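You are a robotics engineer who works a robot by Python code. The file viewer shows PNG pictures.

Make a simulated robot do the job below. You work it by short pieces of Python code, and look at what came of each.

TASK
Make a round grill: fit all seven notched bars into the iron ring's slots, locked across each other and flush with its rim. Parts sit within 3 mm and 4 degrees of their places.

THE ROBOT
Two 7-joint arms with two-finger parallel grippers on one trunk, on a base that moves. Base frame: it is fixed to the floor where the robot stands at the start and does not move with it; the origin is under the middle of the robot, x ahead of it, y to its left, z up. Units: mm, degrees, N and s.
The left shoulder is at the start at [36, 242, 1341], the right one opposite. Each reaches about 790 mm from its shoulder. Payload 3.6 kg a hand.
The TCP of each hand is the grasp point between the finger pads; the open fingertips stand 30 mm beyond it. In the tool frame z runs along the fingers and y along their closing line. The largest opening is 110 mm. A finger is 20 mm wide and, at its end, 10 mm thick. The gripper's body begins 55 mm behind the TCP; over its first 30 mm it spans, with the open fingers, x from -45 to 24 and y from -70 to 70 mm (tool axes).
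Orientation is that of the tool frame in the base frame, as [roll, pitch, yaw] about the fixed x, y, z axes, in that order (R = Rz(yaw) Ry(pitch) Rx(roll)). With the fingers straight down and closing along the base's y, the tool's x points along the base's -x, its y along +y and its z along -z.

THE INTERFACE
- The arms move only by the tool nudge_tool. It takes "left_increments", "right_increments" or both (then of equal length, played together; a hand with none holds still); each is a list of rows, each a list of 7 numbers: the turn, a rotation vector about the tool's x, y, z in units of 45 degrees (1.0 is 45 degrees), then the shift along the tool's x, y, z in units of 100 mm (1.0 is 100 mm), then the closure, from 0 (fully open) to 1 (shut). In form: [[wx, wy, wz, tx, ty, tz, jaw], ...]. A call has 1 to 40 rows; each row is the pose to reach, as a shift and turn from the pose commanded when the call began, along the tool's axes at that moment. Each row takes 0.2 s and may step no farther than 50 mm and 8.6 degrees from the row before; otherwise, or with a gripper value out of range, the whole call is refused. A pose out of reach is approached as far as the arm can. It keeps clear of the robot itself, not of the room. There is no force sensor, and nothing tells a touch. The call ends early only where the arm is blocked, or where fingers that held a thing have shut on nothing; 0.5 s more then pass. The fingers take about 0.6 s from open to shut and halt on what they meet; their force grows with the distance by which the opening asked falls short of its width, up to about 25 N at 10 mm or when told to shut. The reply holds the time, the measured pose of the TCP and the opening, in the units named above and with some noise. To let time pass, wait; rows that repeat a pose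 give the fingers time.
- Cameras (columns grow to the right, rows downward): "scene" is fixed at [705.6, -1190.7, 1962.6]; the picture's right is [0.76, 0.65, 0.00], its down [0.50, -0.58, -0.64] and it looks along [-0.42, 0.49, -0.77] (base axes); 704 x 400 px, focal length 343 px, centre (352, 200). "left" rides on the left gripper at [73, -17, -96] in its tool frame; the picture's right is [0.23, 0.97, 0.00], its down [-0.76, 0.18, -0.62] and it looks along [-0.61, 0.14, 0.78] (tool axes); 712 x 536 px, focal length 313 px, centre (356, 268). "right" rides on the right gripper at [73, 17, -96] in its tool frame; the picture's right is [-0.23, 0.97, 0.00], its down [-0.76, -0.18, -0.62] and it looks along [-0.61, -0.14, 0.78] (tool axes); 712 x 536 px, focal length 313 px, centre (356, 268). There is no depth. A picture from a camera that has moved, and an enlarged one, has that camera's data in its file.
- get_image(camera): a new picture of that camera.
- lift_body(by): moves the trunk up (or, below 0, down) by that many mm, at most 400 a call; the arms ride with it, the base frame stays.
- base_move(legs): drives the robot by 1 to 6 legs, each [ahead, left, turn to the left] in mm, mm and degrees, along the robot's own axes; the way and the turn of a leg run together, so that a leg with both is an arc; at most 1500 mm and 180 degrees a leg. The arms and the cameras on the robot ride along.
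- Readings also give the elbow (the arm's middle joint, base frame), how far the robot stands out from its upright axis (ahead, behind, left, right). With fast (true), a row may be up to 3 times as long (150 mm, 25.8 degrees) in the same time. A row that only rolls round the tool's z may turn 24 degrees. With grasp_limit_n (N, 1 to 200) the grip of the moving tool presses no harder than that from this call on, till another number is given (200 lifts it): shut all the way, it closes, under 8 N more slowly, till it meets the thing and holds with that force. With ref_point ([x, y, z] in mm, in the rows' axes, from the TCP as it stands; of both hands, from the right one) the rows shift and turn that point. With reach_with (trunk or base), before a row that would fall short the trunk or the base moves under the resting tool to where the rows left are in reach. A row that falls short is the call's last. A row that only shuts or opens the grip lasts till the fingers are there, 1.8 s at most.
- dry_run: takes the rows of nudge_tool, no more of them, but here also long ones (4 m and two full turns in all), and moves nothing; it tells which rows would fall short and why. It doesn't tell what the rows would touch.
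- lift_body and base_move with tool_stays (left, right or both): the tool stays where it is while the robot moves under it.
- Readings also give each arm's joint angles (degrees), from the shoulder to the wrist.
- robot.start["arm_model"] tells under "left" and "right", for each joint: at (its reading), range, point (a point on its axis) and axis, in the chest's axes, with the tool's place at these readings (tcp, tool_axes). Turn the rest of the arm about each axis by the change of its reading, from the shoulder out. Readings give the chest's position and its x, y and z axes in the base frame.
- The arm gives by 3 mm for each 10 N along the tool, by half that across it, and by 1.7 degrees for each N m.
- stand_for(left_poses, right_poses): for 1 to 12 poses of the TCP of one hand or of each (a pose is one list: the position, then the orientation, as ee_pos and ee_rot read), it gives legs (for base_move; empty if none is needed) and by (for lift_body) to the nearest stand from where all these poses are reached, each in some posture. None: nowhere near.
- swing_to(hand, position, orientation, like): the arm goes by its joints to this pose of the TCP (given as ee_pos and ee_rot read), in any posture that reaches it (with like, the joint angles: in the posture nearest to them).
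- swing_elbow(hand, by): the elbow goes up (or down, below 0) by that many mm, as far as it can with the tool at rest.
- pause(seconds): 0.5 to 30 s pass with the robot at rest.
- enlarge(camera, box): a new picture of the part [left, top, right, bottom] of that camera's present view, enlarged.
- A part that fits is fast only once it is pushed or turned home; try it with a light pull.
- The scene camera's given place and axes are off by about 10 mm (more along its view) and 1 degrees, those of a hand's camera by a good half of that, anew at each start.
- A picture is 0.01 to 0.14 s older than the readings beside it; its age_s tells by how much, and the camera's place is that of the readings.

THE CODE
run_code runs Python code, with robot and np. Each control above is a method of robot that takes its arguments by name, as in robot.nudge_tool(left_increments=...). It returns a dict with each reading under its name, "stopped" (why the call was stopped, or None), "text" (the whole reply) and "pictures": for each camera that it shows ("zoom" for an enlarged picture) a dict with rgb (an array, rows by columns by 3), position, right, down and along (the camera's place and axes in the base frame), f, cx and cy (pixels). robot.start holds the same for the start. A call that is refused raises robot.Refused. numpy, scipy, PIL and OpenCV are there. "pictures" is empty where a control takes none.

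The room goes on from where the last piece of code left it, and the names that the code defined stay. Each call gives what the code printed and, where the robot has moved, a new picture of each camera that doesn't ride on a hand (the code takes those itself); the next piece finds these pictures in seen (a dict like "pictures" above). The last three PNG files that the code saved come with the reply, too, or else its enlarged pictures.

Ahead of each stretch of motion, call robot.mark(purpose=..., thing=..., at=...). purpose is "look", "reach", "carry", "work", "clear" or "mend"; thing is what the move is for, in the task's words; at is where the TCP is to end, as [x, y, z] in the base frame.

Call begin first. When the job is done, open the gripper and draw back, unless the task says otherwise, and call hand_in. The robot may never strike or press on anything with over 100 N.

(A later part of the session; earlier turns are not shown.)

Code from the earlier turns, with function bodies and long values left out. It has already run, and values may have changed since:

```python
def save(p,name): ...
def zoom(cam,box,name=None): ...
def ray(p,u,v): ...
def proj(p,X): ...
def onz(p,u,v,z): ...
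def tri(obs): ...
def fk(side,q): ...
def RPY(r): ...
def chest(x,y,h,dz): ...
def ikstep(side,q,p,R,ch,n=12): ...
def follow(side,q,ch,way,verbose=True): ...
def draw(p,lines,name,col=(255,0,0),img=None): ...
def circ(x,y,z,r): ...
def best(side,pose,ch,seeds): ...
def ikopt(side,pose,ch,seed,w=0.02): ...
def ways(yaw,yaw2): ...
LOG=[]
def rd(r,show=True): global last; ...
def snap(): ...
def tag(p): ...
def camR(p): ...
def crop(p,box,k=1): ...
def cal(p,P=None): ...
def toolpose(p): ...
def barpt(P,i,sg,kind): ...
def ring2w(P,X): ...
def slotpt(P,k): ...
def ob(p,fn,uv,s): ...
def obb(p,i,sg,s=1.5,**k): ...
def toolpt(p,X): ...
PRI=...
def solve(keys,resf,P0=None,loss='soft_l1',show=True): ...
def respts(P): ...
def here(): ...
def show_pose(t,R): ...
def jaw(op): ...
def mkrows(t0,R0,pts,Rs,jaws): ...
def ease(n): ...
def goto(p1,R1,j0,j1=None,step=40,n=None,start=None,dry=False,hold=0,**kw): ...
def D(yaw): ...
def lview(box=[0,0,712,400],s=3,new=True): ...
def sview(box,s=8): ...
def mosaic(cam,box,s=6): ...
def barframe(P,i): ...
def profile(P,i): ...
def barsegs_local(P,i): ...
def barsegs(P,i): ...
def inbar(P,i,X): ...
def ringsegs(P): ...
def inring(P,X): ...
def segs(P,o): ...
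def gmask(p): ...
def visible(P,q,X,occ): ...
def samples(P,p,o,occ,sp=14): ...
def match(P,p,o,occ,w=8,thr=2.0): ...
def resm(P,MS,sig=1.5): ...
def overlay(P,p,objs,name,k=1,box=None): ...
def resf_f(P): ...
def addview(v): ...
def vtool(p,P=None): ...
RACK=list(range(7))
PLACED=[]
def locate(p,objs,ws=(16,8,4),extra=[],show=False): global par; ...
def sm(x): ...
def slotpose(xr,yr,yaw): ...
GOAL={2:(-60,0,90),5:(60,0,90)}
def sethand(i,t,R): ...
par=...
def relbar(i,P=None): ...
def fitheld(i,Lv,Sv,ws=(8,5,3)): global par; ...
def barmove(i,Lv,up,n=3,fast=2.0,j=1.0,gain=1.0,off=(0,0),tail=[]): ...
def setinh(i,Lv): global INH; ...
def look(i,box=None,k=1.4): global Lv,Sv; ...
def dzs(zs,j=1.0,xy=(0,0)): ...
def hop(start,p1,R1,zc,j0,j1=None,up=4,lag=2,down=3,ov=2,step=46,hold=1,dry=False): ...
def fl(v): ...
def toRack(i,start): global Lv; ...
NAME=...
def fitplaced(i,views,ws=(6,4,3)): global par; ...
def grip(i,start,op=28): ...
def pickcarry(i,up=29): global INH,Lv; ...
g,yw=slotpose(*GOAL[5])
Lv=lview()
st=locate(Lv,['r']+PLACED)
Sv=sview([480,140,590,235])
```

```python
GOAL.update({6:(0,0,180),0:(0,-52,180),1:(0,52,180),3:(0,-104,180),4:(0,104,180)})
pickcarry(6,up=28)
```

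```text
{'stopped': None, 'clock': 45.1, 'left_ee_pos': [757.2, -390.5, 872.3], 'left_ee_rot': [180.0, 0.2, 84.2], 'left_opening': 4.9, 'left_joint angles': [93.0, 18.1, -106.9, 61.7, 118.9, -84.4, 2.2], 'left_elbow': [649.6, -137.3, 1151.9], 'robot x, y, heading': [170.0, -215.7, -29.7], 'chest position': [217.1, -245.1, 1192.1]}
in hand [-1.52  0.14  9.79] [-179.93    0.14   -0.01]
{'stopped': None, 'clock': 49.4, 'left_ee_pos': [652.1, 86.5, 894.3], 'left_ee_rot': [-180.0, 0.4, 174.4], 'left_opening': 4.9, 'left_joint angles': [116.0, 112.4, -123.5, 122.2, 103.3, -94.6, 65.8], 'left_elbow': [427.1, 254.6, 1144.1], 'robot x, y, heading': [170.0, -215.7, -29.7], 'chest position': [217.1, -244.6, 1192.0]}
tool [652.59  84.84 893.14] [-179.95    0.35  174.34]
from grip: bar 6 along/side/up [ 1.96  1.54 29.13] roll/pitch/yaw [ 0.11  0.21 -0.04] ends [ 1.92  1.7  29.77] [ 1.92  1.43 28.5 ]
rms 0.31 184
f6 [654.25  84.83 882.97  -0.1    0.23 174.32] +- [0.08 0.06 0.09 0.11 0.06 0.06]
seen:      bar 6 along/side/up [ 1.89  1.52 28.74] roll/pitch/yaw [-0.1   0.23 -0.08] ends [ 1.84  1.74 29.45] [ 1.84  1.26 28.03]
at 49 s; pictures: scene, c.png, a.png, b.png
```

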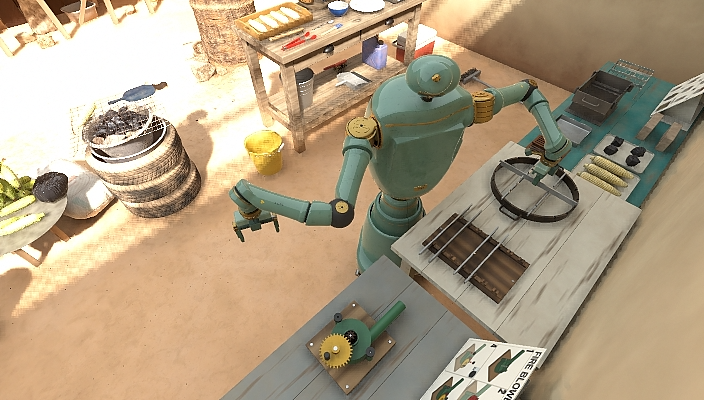

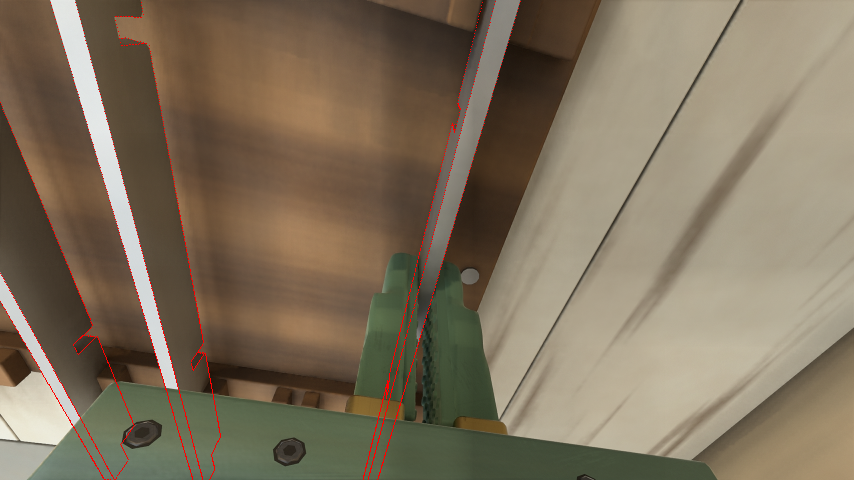

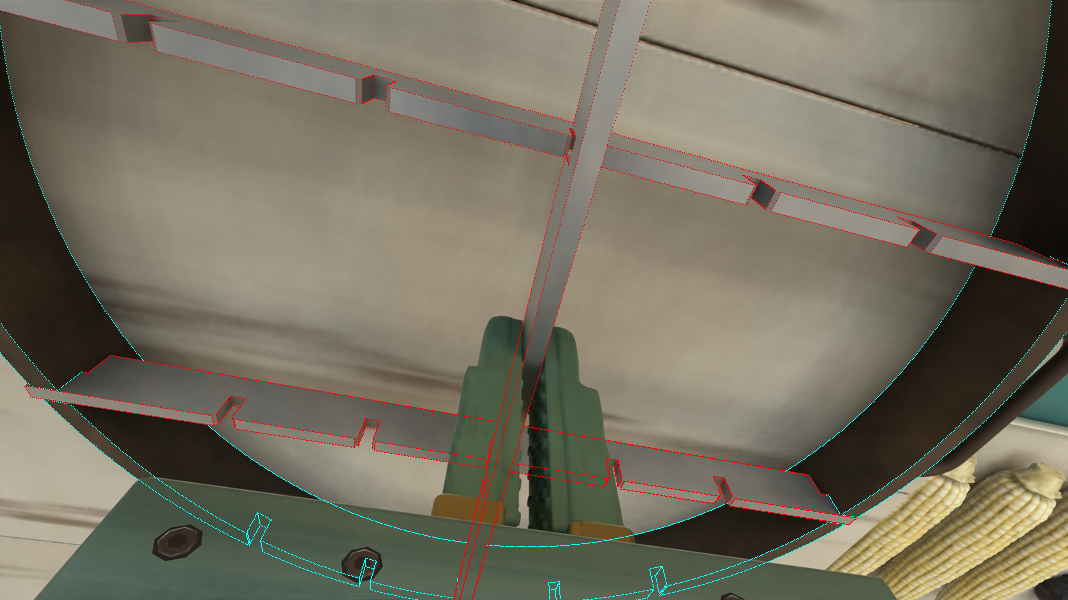

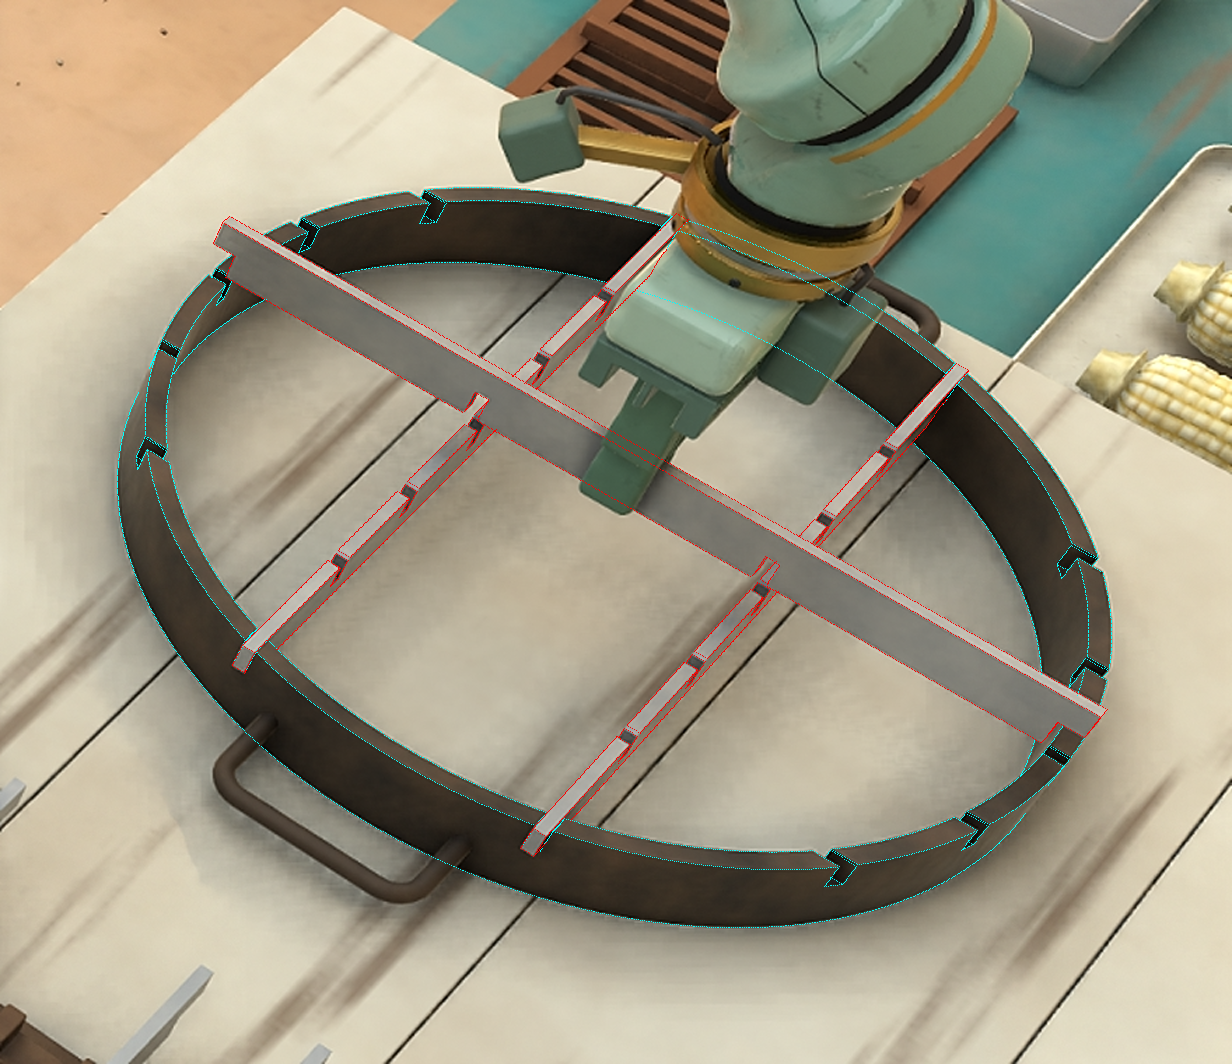

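```python
barmove(6,Lv,14,n=4,fast=4,gain=0.9,tail=[0])
look(6,[100,100,830,620],1.6)
```

```text
{'stopped': None, 'clock': 50.5, 'left_ee_pos': [655.3, 87.5, 879.4], 'left_ee_rot': [179.8, 0.0, 174.5], 'left_opening': 4.9, 'left_joint angles': [115.7, 110.9, -126.4, 120.3, 100.9, -90.9, 64.6], 'left_elbow': [431.8, 255.8, 1143.7], 'robot x, y, heading': [170.0, -215.7, -29.7], 'chest position': [217.3, -244.7, 1192.0]}
tool [655.45  86.05 878.14] [179.81  -0.   174.53]
from grip: bar 6 along/side/up [-0.78 -0.02 13.73] roll/pitch/yaw [-0.33 -0.12  0.12] ends [-0.75 -0.44 13.36] [-0.75  0.27 14.09]
rms 0.27 182
f6 [656.91  86.04 868.3   -0.37  -0.12 174.49] +- [0.09 0.06 0.09 0.1  0.07 0.06]
seen:      bar 6 along/side/up [-0.64  0.05 14.07] roll/pitch/yaw [-0.37 -0.12  0.09] ends [-0.61 -0.31 13.72] [-0.61  0.26 14.43]
at 51 s; pictures: scene, a.png, b.png
```

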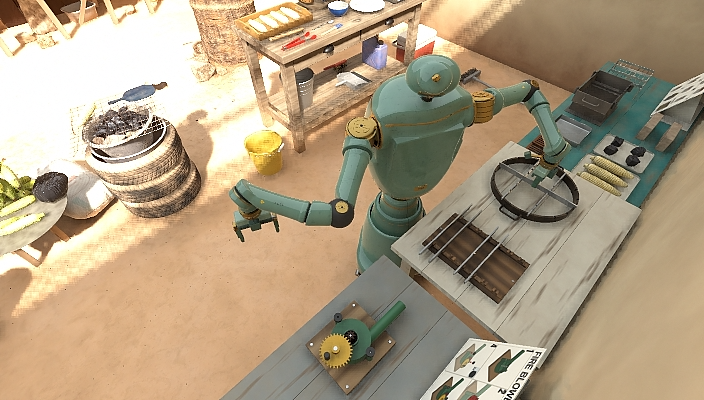

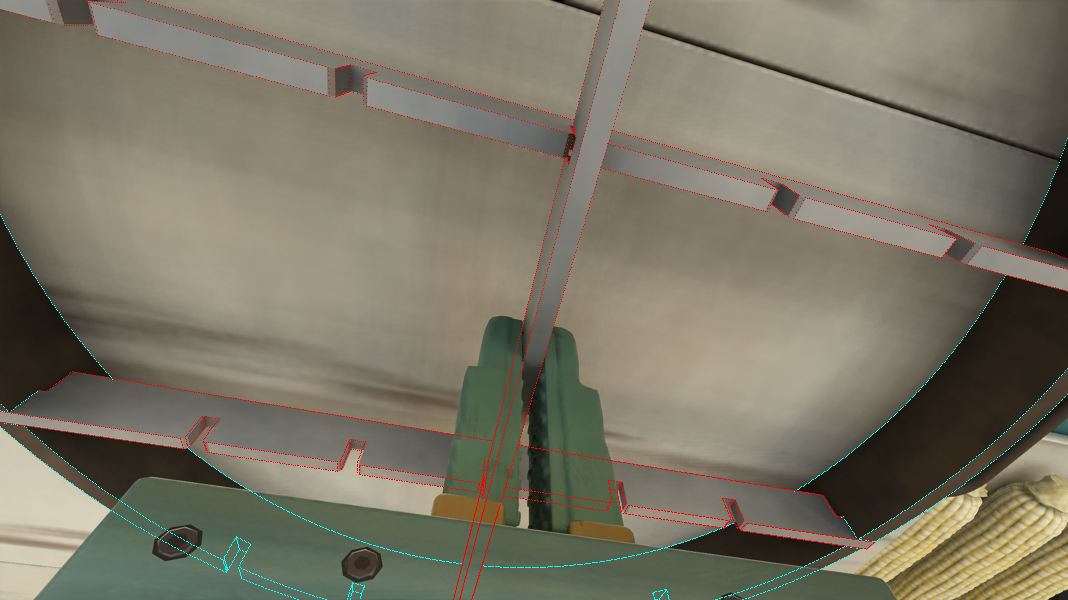

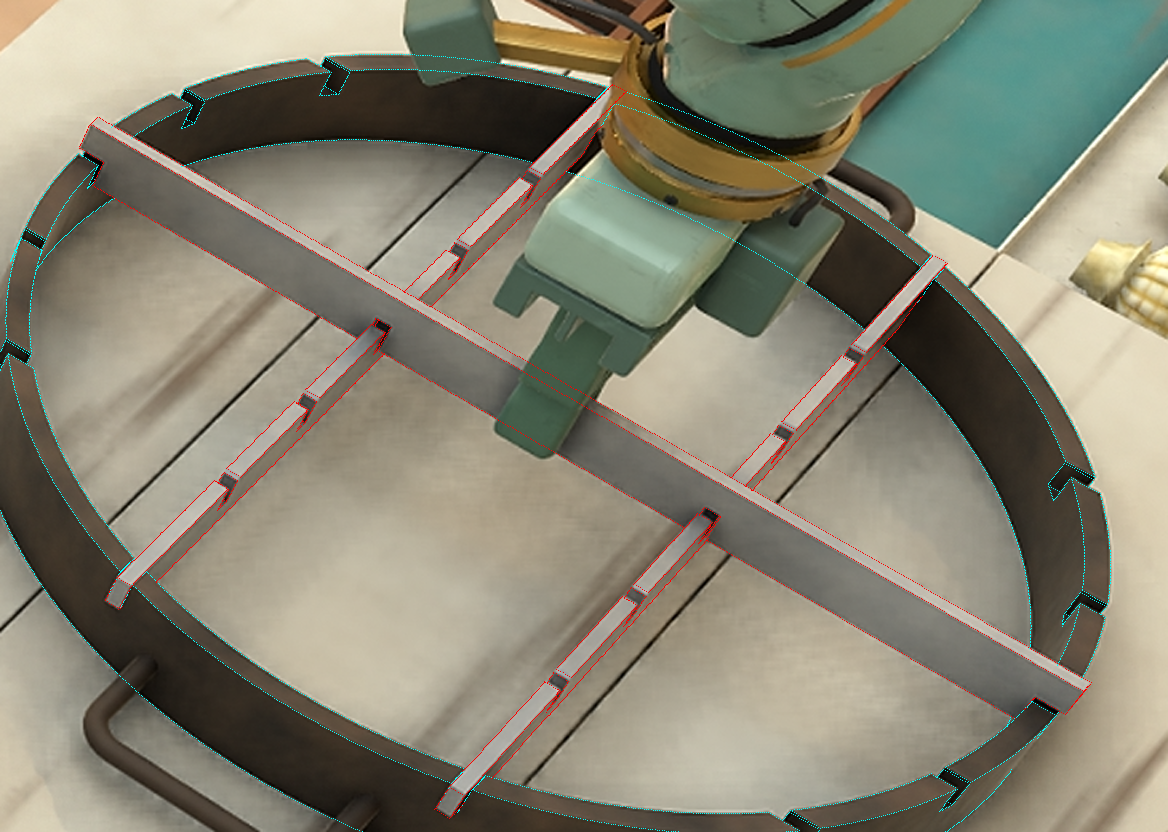

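```python
barmove(6,Lv,7.5,n=3,fast=3,gain=0.4,tail=[0])
look(6,[100,100,830,620],1.6)
```

```text
{'stopped': None, 'clock': 51.4, 'left_ee_pos': [654.6, 87.1, 872.7], 'left_ee_rot': [180.0, 0.0, 174.5], 'left_opening': 4.9, 'left_joint angles': [111.8, 109.9, -125.0, 119.9, 99.8, -87.0, 63.5], 'left_elbow': [437.6, 257.8, 1152.4], 'robot x, y, heading': [170.0, -215.6, -29.7], 'chest position': [217.5, -244.0, 1192.1]}
tool [655.19  86.16 871.42] [-179.93    0.03  174.51]
from grip: bar 6 along/side/up [-0.51 -0.05  7.01] roll/pitch/yaw [-0.07 -0.09  0.09] ends [-0.49 -0.35  6.73] [-0.49  0.22  7.29]
rms 0.35 166
f6 [656.61  86.13 861.64  -0.09   0.17 174.45] +- [0.1  0.07 0.1  0.1  0.07 0.06]
seen:      bar 6 along/side/up [-0.33 -0.01  7.41] roll/pitch/yaw [-0.09  0.17  0.06] ends [-0.37 -0.21  7.94] [-0.37  0.16  6.89]
at 51 s; pictures: scene, a.png, b.png
```

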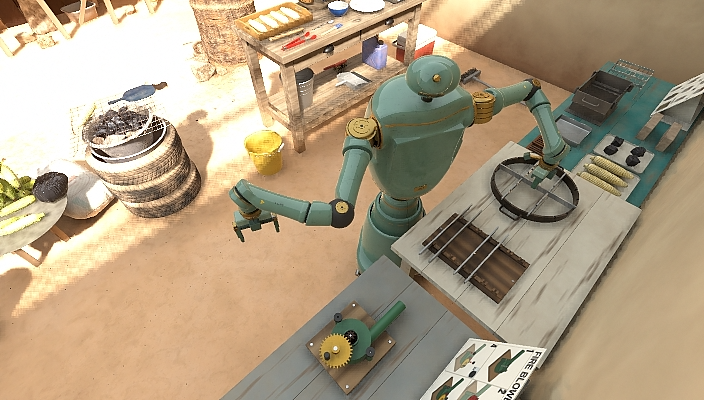

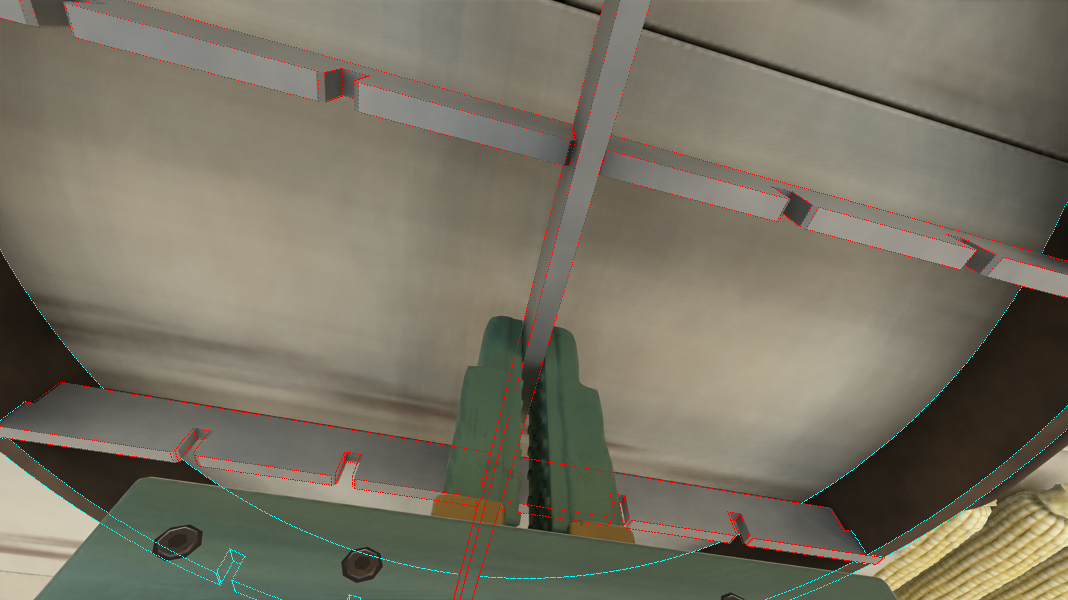

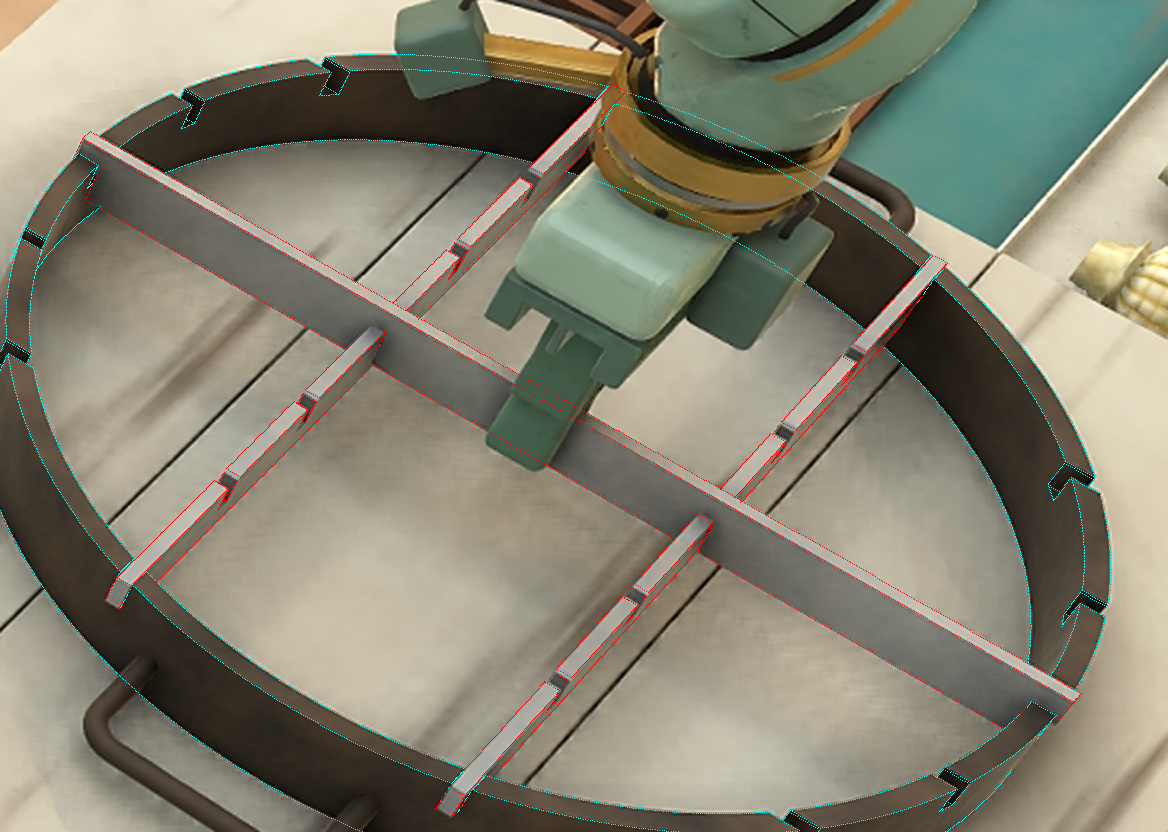

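```python
def press(i,up=-5):
    g,yw=slotpose(*GOAL[i])
    robot.mark(purpose='work',thing=NAME[i]+', pressed home',at=fl(g+[0,0,10]))
    barmove(i,Lv,up,n=3,fast=3,gain=0.3,tail=[0])
    look(i,[60,100,830,680],1.5)
press(6,-6)
```

```text
{'stopped': None, 'clock': 52.4, 'left_ee_pos': [656.8, 86.0, 865.3], 'left_ee_rot': [180.0, 0.1, 174.4], 'left_opening': 4.9, 'left_joint angles': [108.0, 108.1, -124.3, 119.0, 98.2, -82.7, 62.6], 'left_elbow': [443.7, 255.4, 1159.5], 'robot x, y, heading': [170.0, -215.7, -29.7], 'chest position': [214.5, -244.0, 1191.5]}
tool [655.24  85.57 864.09] [179.99   0.16 174.44]
from grip: bar 6 along/side/up [-0.64  0.52 -0.31] roll/pitch/yaw [-0.16  0.04  0.02] ends [-0.65  0.42 -0.19] [-0.65  0.55 -0.44]
rms 0.26 163
f6 [656.77  85.53 854.44  -0.17   0.08 174.39] +- [0.2  0.07 0.1  0.1  0.07 0.06]
seen:      bar 6 along/side/up [-0.55  0.57  0.22] roll/pitch/yaw [-0.17  0.08 -0.  ] ends [-0.56  0.53  0.45] [-0.56  0.53 -0.02]
at 52 s; pictures: scene, a.png, b.png
```

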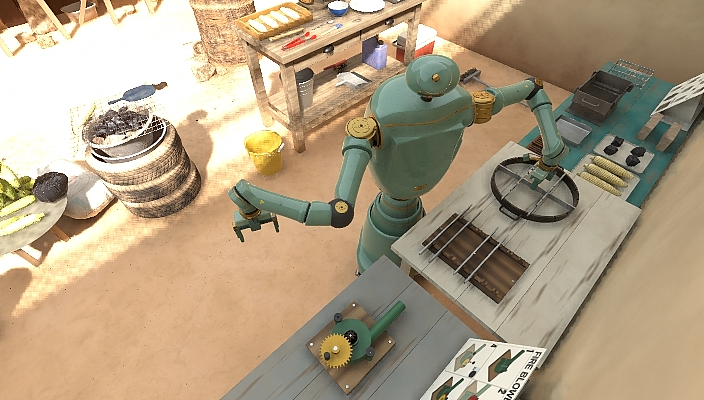

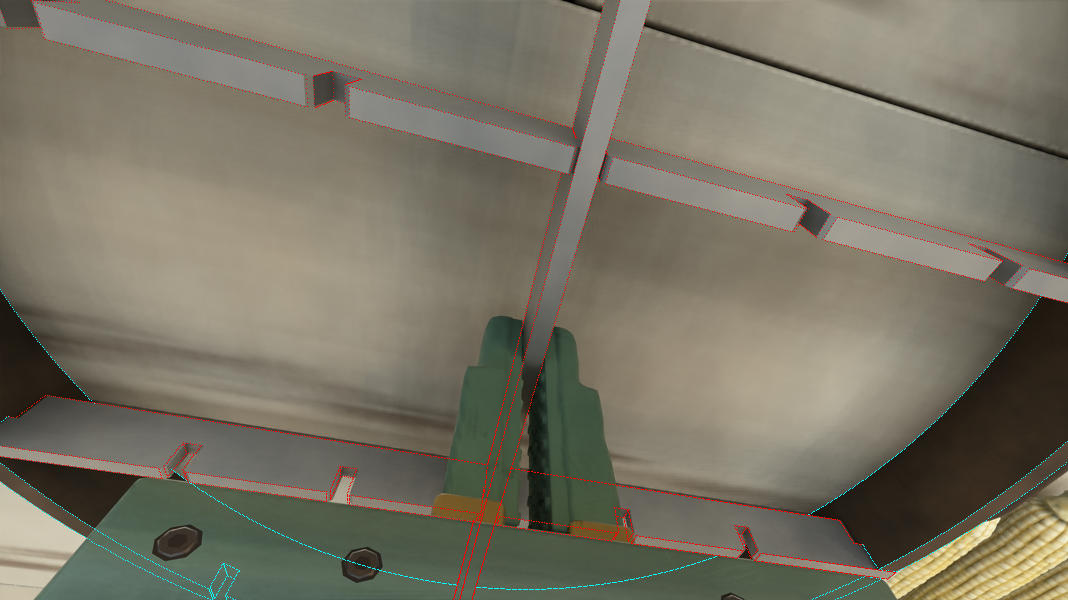

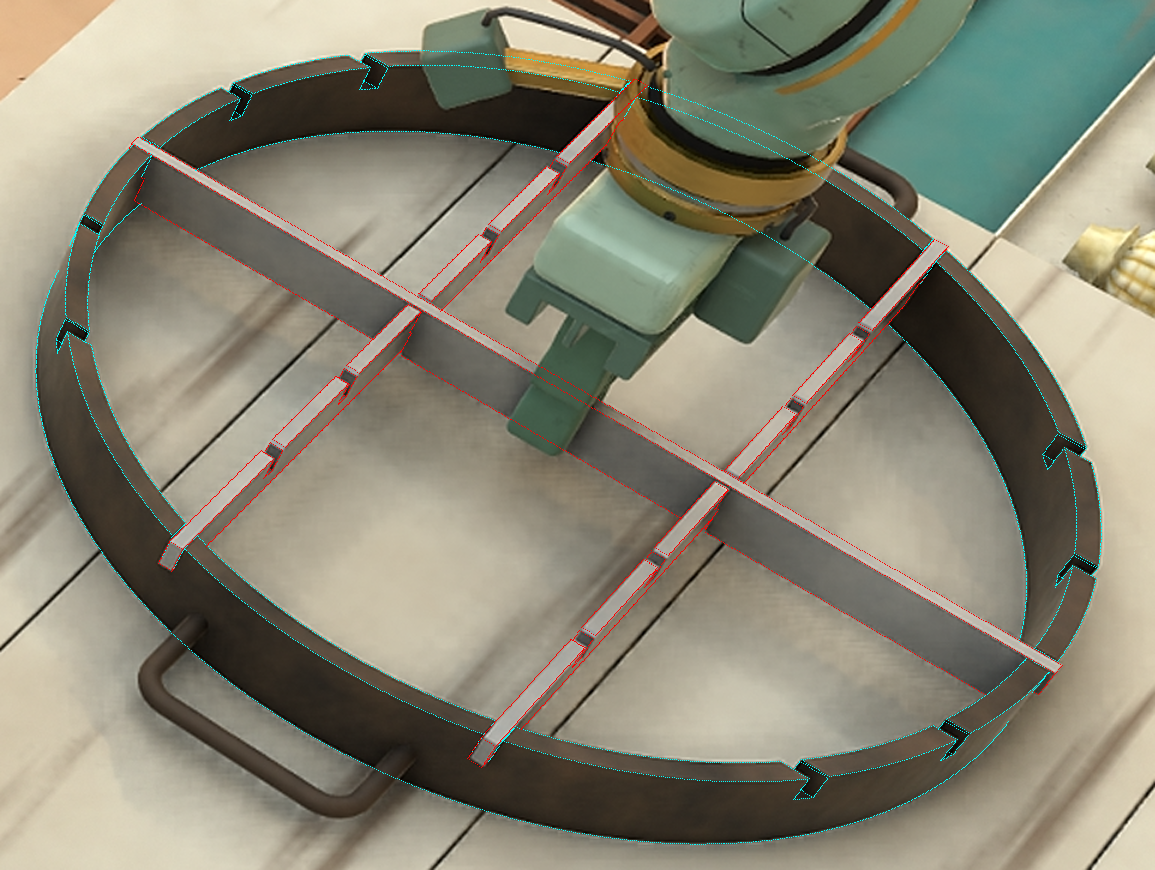

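```python
g,yw=slotpose(*GOAL[6]);setinh(6,Lv)
robot.mark(purpose='work',thing=NAME[6]+', light pull',at=fl(g+[0,0,11.5]))
dzs([5,7.5,7.5])
look(6,[60,100,830,680],1.5)
```

```text
{'stopped': None, 'clock': 53.3, 'left_ee_pos': [654.8, 86.1, 865.9], 'left_ee_rot': [180.0, 0.0, 174.5], 'left_opening': 4.9, 'left_joint angles': [107.7, 108.3, -123.6, 119.2, 98.6, -83.2, 62.9], 'left_elbow': [444.1, 253.8, 1159.7], 'robot x, y, heading': [170.0, -215.7, -29.7], 'chest position': [217.3, -244.4, 1190.8]}
tool [655.36  85.99 865.49] [-179.98   -0.01  174.54]
from grip: bar 6 along/side/up [-0.6   0.15  1.61] roll/pitch/yaw [-0.14 -0.09  0.1 ] ends [-0.58 -0.2   1.34] [-0.58  0.43  1.88]
rms 0.31 163
f6 [657.02  85.94 855.78  -0.15  -0.06 174.49] +- [0.19 0.07 0.1  0.1  0.07 0.06]
seen:      bar 6 along/side/up [-0.75  0.14  1.55] roll/pitch/yaw [-0.15 -0.06  0.1 ] ends [-0.74 -0.2   1.35] [-0.74  0.41  1.75]
at 53 s; pictures: scene, a.png, b.png
```

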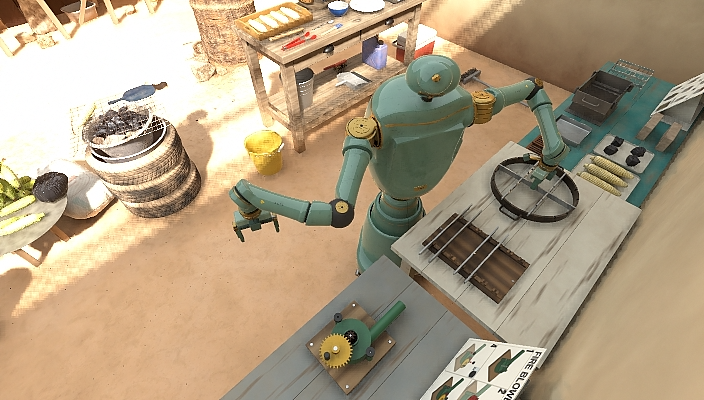

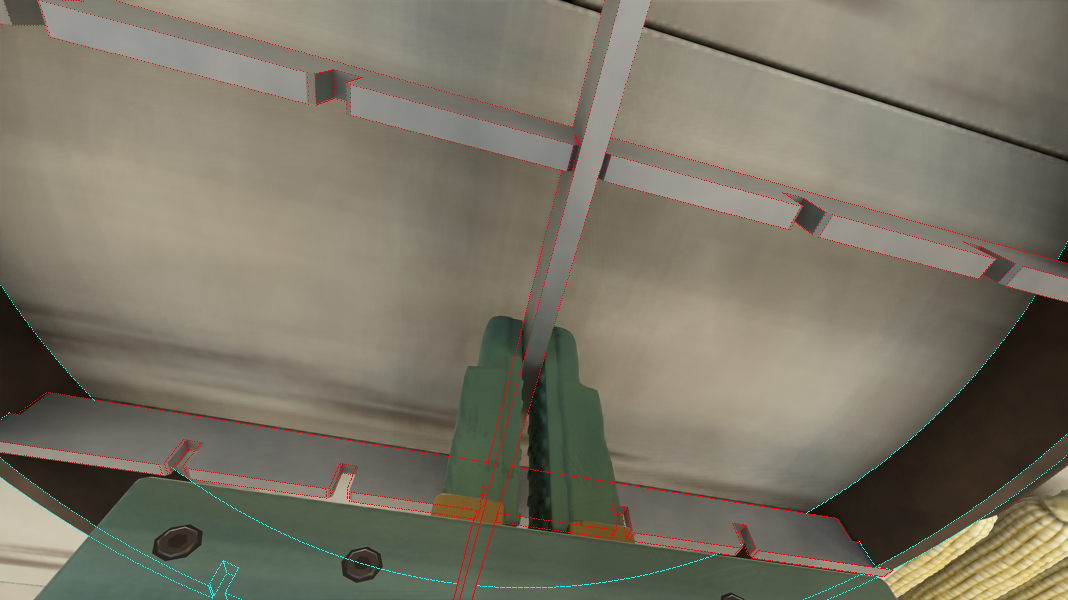

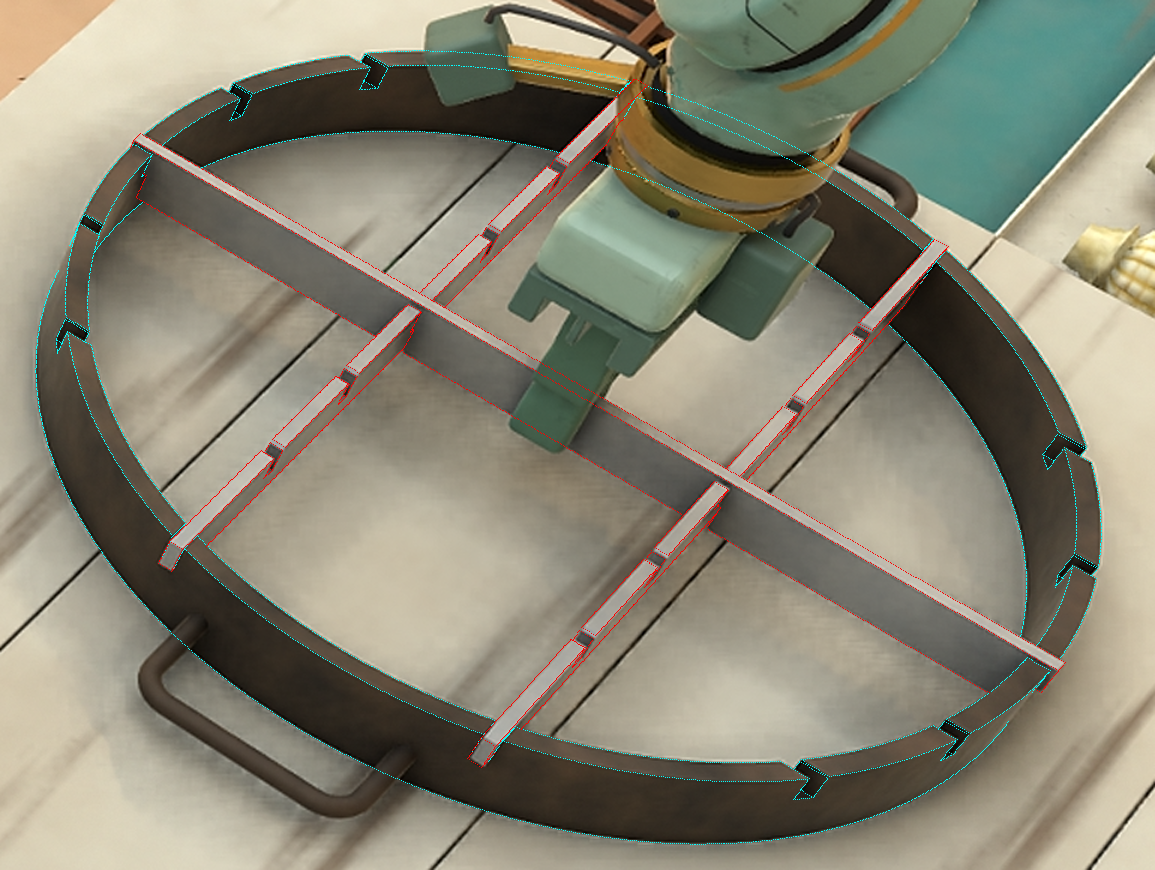

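```python
def refit(views,ws=(5,3)):
    global par
    ks=['f%d'%i for i in PLACED]
    for i in PLACED:
        g,yw=slotpose(*GOAL[i]);PRI['f%d'%i]=(np.r_[g,0,0,yw],[.6,.6,.6,2,.2,.2])
    for w in ws:
        MS=[match(par,p,o,['r']+PLACED,w) for p in views for o in ['r']+PLACED]
        par=solve(ks+['v%d'%p['view'] for p in views if 'view' in p],lambda P:resm(P,MS,1.0),loss='cauchy',show=False)
    for i in PLACED: relbar(i)
def release(i,ease_dz=0):
    global Lv,Sv
    g,yw=slotpose(*GOAL[i]);robot.mark(purpose='clear',thing=NAME[i],at=fl(g+[0,0,10]))
    if ease_dz: dzs([ease_dz,ease_dz],j=[1.0,jaw(28)])
    else: dzs([0],j=jaw(28))
    Lv=lview();Sv=sview([480,140,590,235]);locate(Lv,['r']+PLACED);PLACED.append(i);fitplaced(i,[Lv,Sv]);refit([Lv,Sv])
    overlay(par,Sv,['r']+PLACED,'b.png',1.5,[60,100,830,680])
    return vtool(Lv)
robot.mark(purpose='work',thing=NAME[6]+', pressed home',at=fl(g+[0,0,10]))
dzs([-3,-3])
st=release(6)
toRack(4,st);overlay(par,Lv,RACK,'a.png',0.5)
```

```text
{'stopped': None, 'clock': 53.9, 'left_ee_pos': [655.3, 86.9, 864.2], 'left_ee_rot': [-179.9, 0.1, 174.5], 'left_opening': 4.9, 'left_joint angles': [107.6, 108.2, -123.9, 119.1, 98.2, -82.6, 62.6], 'left_elbow': [445.0, 251.9, 1163.0], 'robot x, y, heading': [170.0, -215.7, -29.7], 'chest position': [217.1, -244.5, 1191.0]}
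{'stopped': None, 'clock': 54.5, 'left_ee_pos': [655.8, 88.0, 862.5], 'left_ee_rot': [-179.9, 0.1, 174.5], 'left_opening': 27.9, 'left_joint angles': [107.5, 108.2, -124.1, 119.0, 98.0, -82.3, 62.4], 'left_elbow': [445.0, 251.9, 1163.0], 'robot x, y, heading': [170.0, -215.7, -29.7], 'chest position': [217.2, -244.5, 1190.9]}
bar 6 along/side/up [-0.65  0.38  0.31] roll/pitch/yaw [-0.17  0.04  0.13] ends [-0.66 -0.05  0.44] [-0.66  0.74  0.17]
bar 2 along/side/up [ 0.03 -0.25 -0.2 ] roll/pitch/yaw [-0.12  0.04  0.01] ends [ 0.02 -0.31 -0.08] [ 0.02 -0.24 -0.33]
bar 5 along/side/up [ 0.05 -0.35 -0.06] roll/pitch/yaw [0.73 0.04 0.01] ends [ 0.05 -0.21  0.05] [ 0.05 -0.17 -0.16]
bar 6 along/side/up [-0.63 -0.02 -0.04] roll/pitch/yaw [-0.07  0.04  0.14] ends [-0.64 -0.46  0.07] [-0.64  0.38 -0.15]
{'stopped': None, 'clock': 58.5, 'left_ee_pos': [664.7, -381.4, 911.6], 'left_ee_rot': [-180.0, -0.1, 84.3], 'left_opening': 27.9, 'left_joint angles': [96.7, 24.5, -103.6, 89.5, 115.4, -90.4, 26.2], 'left_elbow': [661.2, -103.5, 1172.5], 'robot x, y, heading': [170.0, -215.7, -29.7], 'chest position': [217.3, -244.7, 1190.4]}
rms 0.28 519
v28 [ 0.42 -0.1   0.29 -0.02 -0.01 -0.08] +- [0.11 0.14 0.12 0.04 0.03 0.03]
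tool [ 665.8  -382.47  911.55] [-179.93   -0.12   84.27] bar [ 666.52 -382.15   84.39  294.42   15.49]
at 59 s; pictures: scene, b.png, a.png
```

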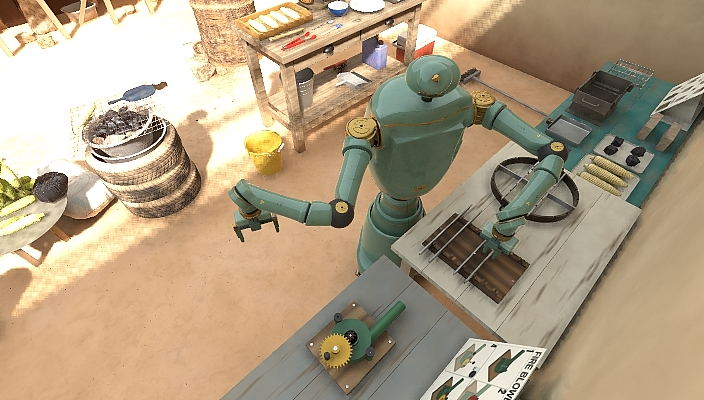

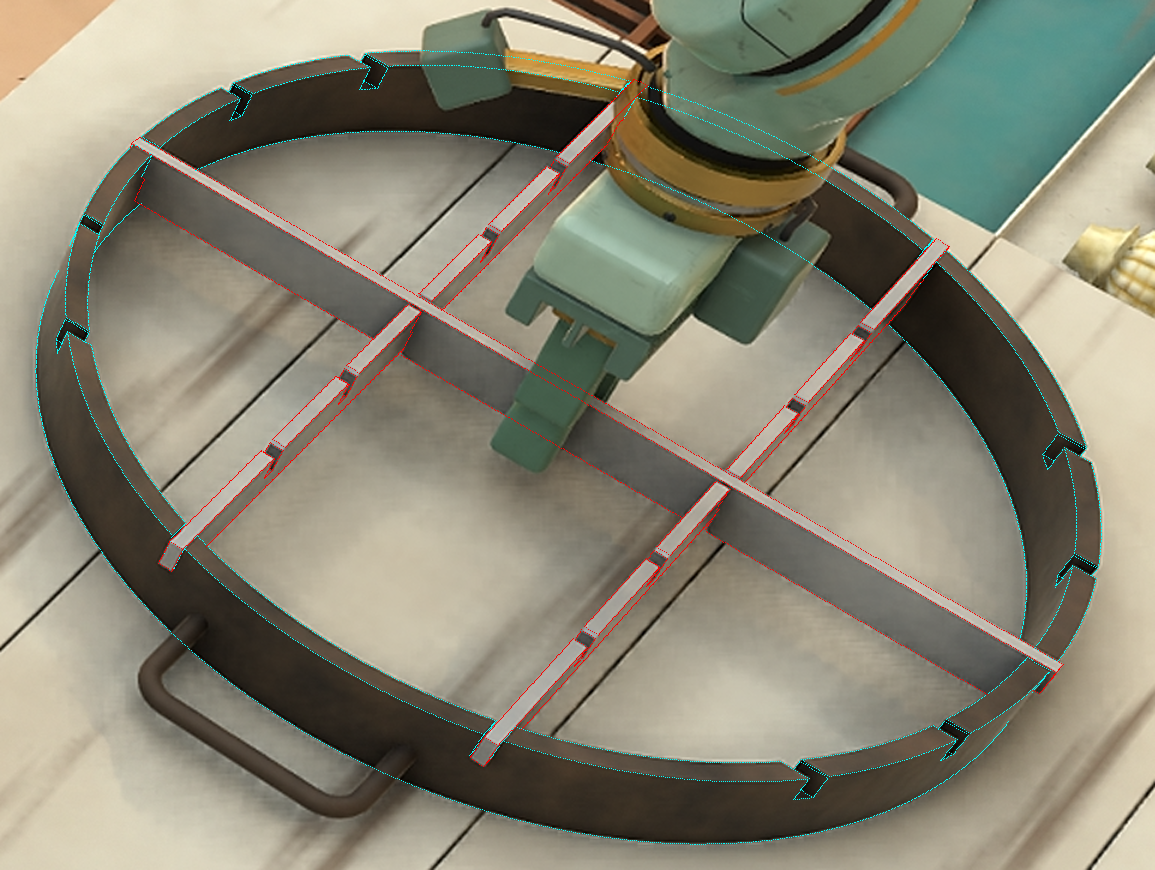

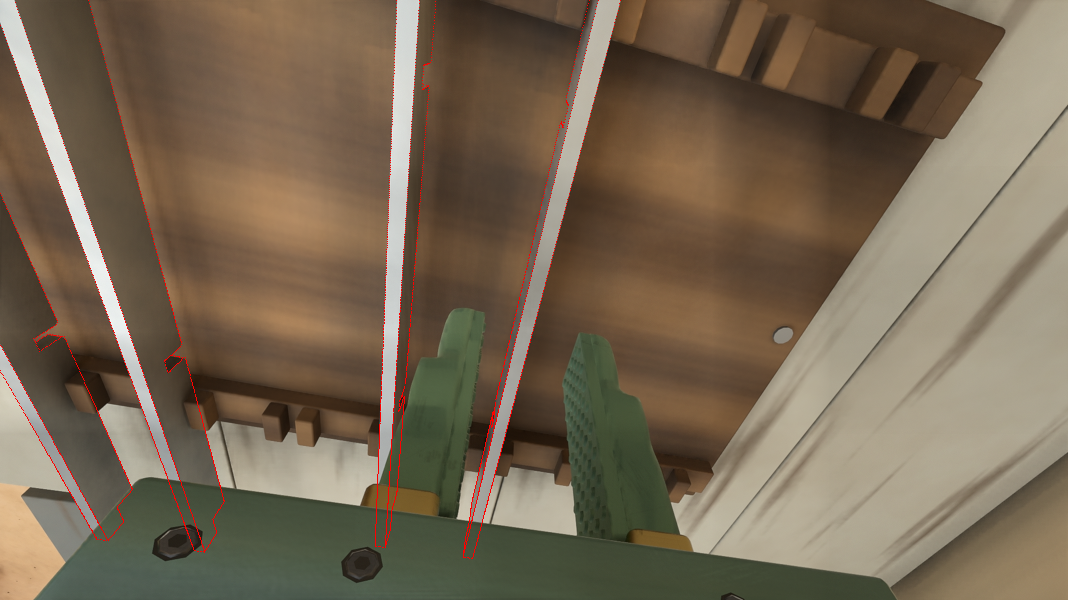

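```python
pickcarry(4,up=28)
```

```text
{'stopped': None, 'clock': 60.6, 'left_ee_pos': [665.5, -383.4, 873.0], 'left_ee_rot': [179.8, 0.2, 84.4], 'left_opening': 4.6, 'left_joint angles': [91.9, 23.7, -104.0, 86.9, 110.0, -86.7, 24.3], 'left_elbow': [655.4, -107.5, 1149.1], 'robot x, y, heading': [170.0, -215.7, -29.7], 'chest position': [217.4, -244.9, 1190.4]}
in hand [ 0.82 -0.21  8.64] [179.78   0.28   0.09]
{'stopped': 'stopped in row 4 (left hand): the held thing left the tool; the commanded pose is now the measured one', 'clock': 61.9, 'left_ee_pos': [664.6, -371.3, 929.6], 'left_ee_rot': [179.8, 0.1, 86.2], 'left_opening': 0.0, 'left_joint angles': [98.9, 27.4, -103.3, 93.4, 117.0, -91.8, 29.5], 'left_elbow': [665.4, -85.3, 1186.1], 'robot x, y, heading': [170.0, -215.7, -29.7], 'chest position': [216.0, -244.6, 1192.2]}
tool [ 665.3  -370.06  929.81] [179.94   0.07  86.32]
from grip: bar 4 along/side/up [-53.32 556.35  66.94] roll/pitch/yaw [ -0.28  -0.21 -88.17] ends [ 85.25 699.44  66.41] [-192.01  413.17   67.47]
rms 0.71 45
f4 [ 664.05 -369.2   921.24    1.22   -0.24   84.54] +- [0.16 1.   0.74 0.11 0.43 0.08]
seen:      bar 4 along/side/up [-52.21 556.41  67.01] roll/pitch/yaw [  1.22  -0.24 -89.85] ends [ 90.89 699.57  66.4 ] [-194.8   413.15   67.62]
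at 62 s; pictures: scene, c.png, a.png, b.png
```

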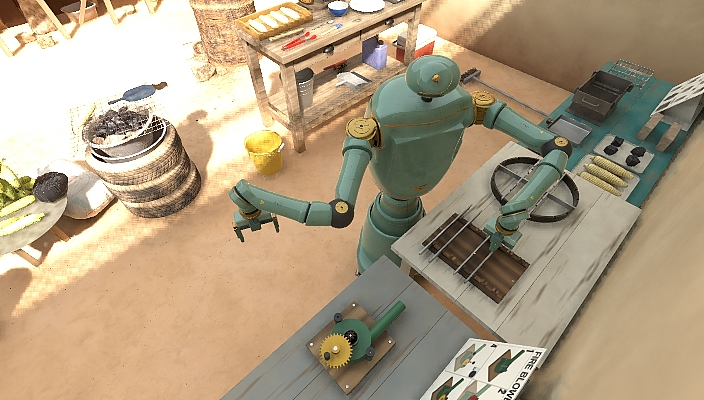

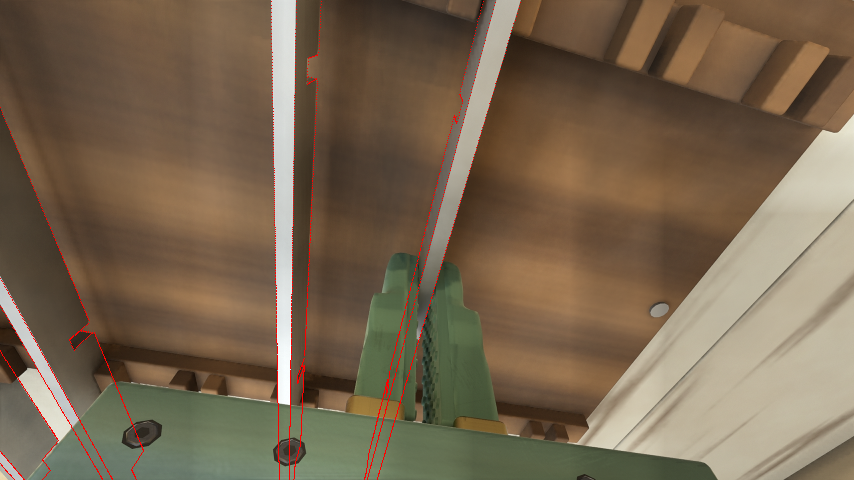

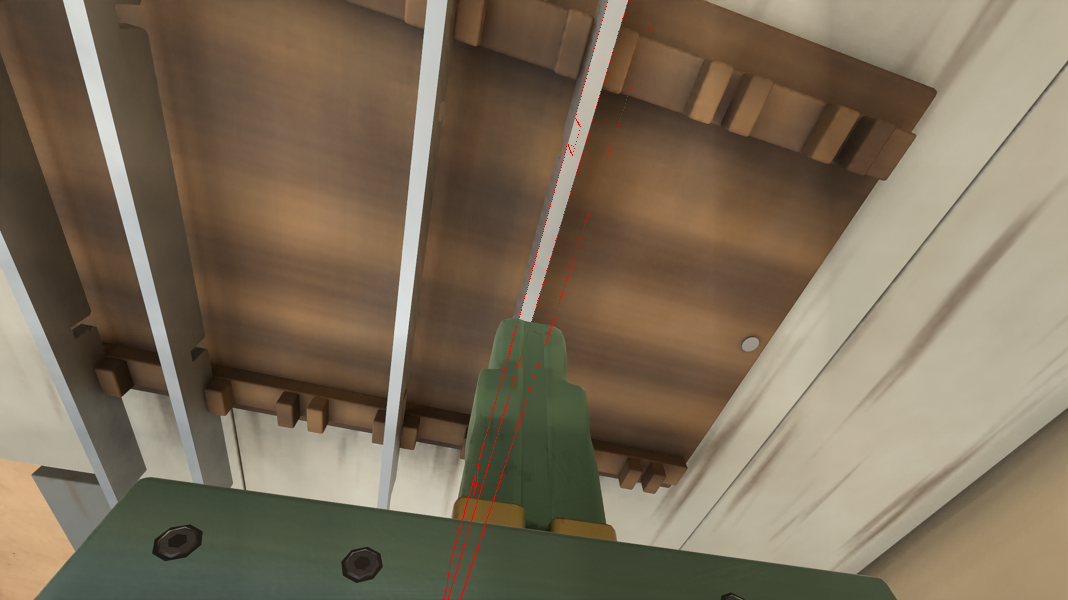

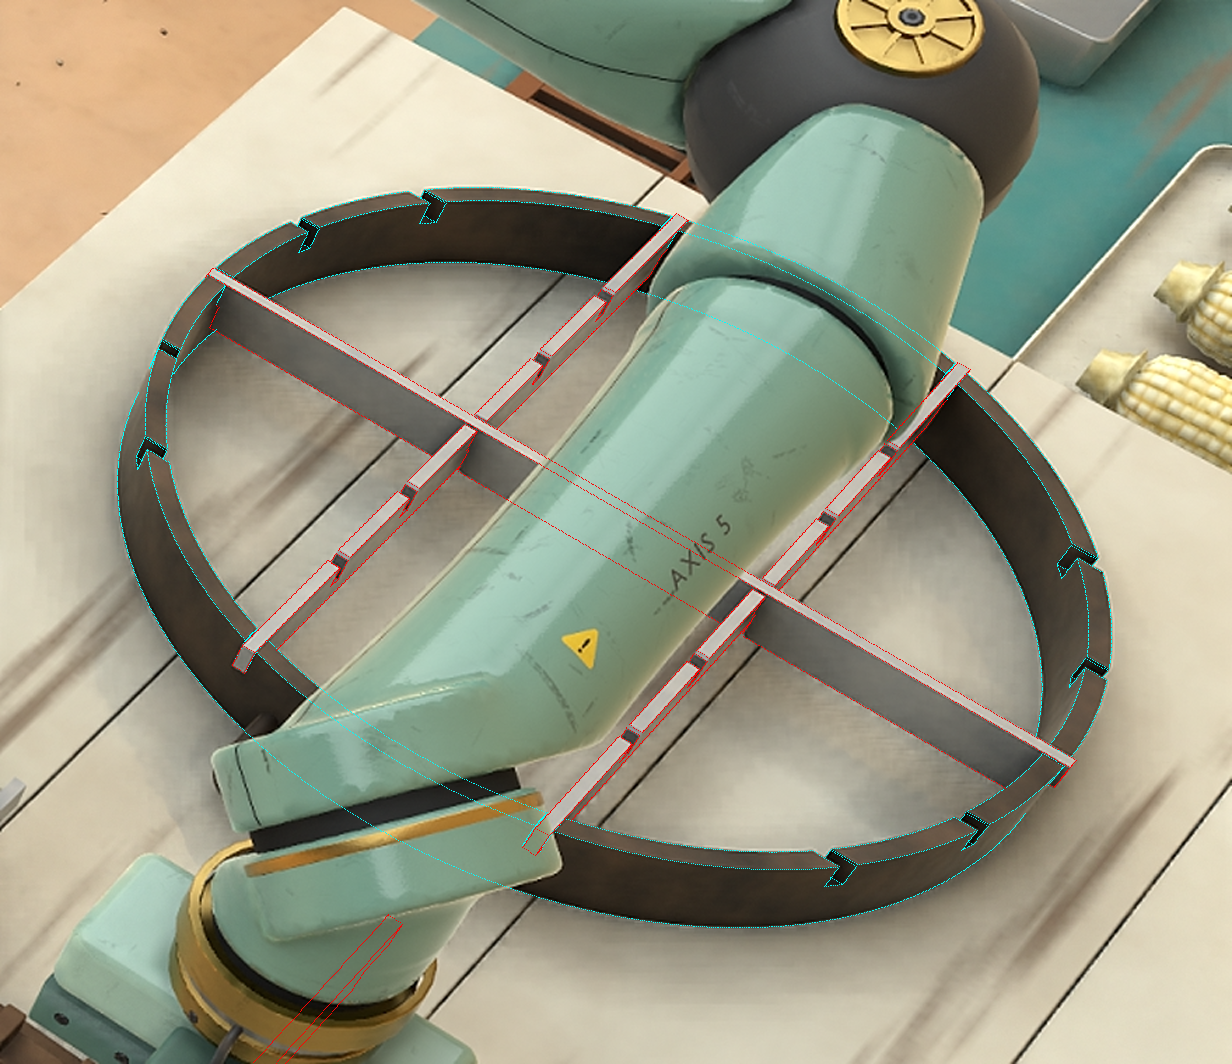

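```python
par.pop('f4');RACK.append(4)
par['v%d'%Lv['view']]=np.zeros(6)
print(show_pose(*locate(Lv,[0,1,3],show=True)))
Sr=sview([410,205,540,315])
b=par['b4'];par['f4']=np.array([b[0],b[1],par['bz'][0],0,0,b[2]]);PRI['f4']=(par['f4'].copy(),[3,3,3,3,1,1]);print(par['f4'])
for w in (12,6,3):
    MS=[match(par,p,4,RACK,w) for p in(Lv,Sr)]
    par=solve(['f4'],lambda P:resm(P,MS,1.0),loss='cauchy',show=(w==3))
overlay(par,Lv,RACK,'a.png',0.6);overlay(par,Sr,RACK,'b.png',1.2)
z=zoom('left',[350,0,470,90],'c.png')
print(LOG[-1]['text'])
```

```text
rms 0.19 453
v30 [ 0.38  0.02  0.07 -0.02 -0.    0.02] +- [0.13 0.2  0.18 0.05 0.04 0.04]
(array([ 665.69, -370.08,  929.78]), array([179.92,   0.08,  86.3 ]))
[ 666.51507178 -382.15364012  862.34896612    0.            0.           84.39390541]
rms 0.48 174
f4 [ 666.76 -381.96  862.53   -0.04   -0.07   84.51] +- [0.04 0.15 0.33 0.11 0.21 0.03]
clock: 61.9
left_ee_pos: [664.6, -371.3, 929.6]
left_ee_rot: [179.8, 0.1, 86.2]
left_opening: 0.0
left_joint angles: [98.9, 27.4, -103.3, 93.4, 117.0, -91.8, 29.5]
left_elbow: [665.4, -85.3, 1186.1]
right_ee_pos: [30.3, -902.6, 1008.9]
right_ee_rot: [-179.9, 0.0, 150.1]
right_opening: 109.9
right_joint angles: [85.6, 26.2, 82.3, 95.8, 52.3, 131.4, 12.1]
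right_elbow: [258.2, -737.0, 1134.9]
left joints allow a turn about the tool's z of: [210.0, -170.0]
trunk travel left (down, up): [-305.0, 459.0]
robot x, y, heading: [170.0, -215.7, -29.7]
stands out: [564.0, 307.0, 429.0, 733.0]
chest position: [216.0, -244.6, 1192.2]
chest axes: [[0.8581, -0.4928, -0.1441], [0.4981, 0.8671, 0.0004], [0.1248, -0.0722, 0.9896]]
stopped in row 4 (left hand): the held thing left the tool; the commanded pose is now the measured one
at 62 s; pictures: a.png, b.png, c.png
```

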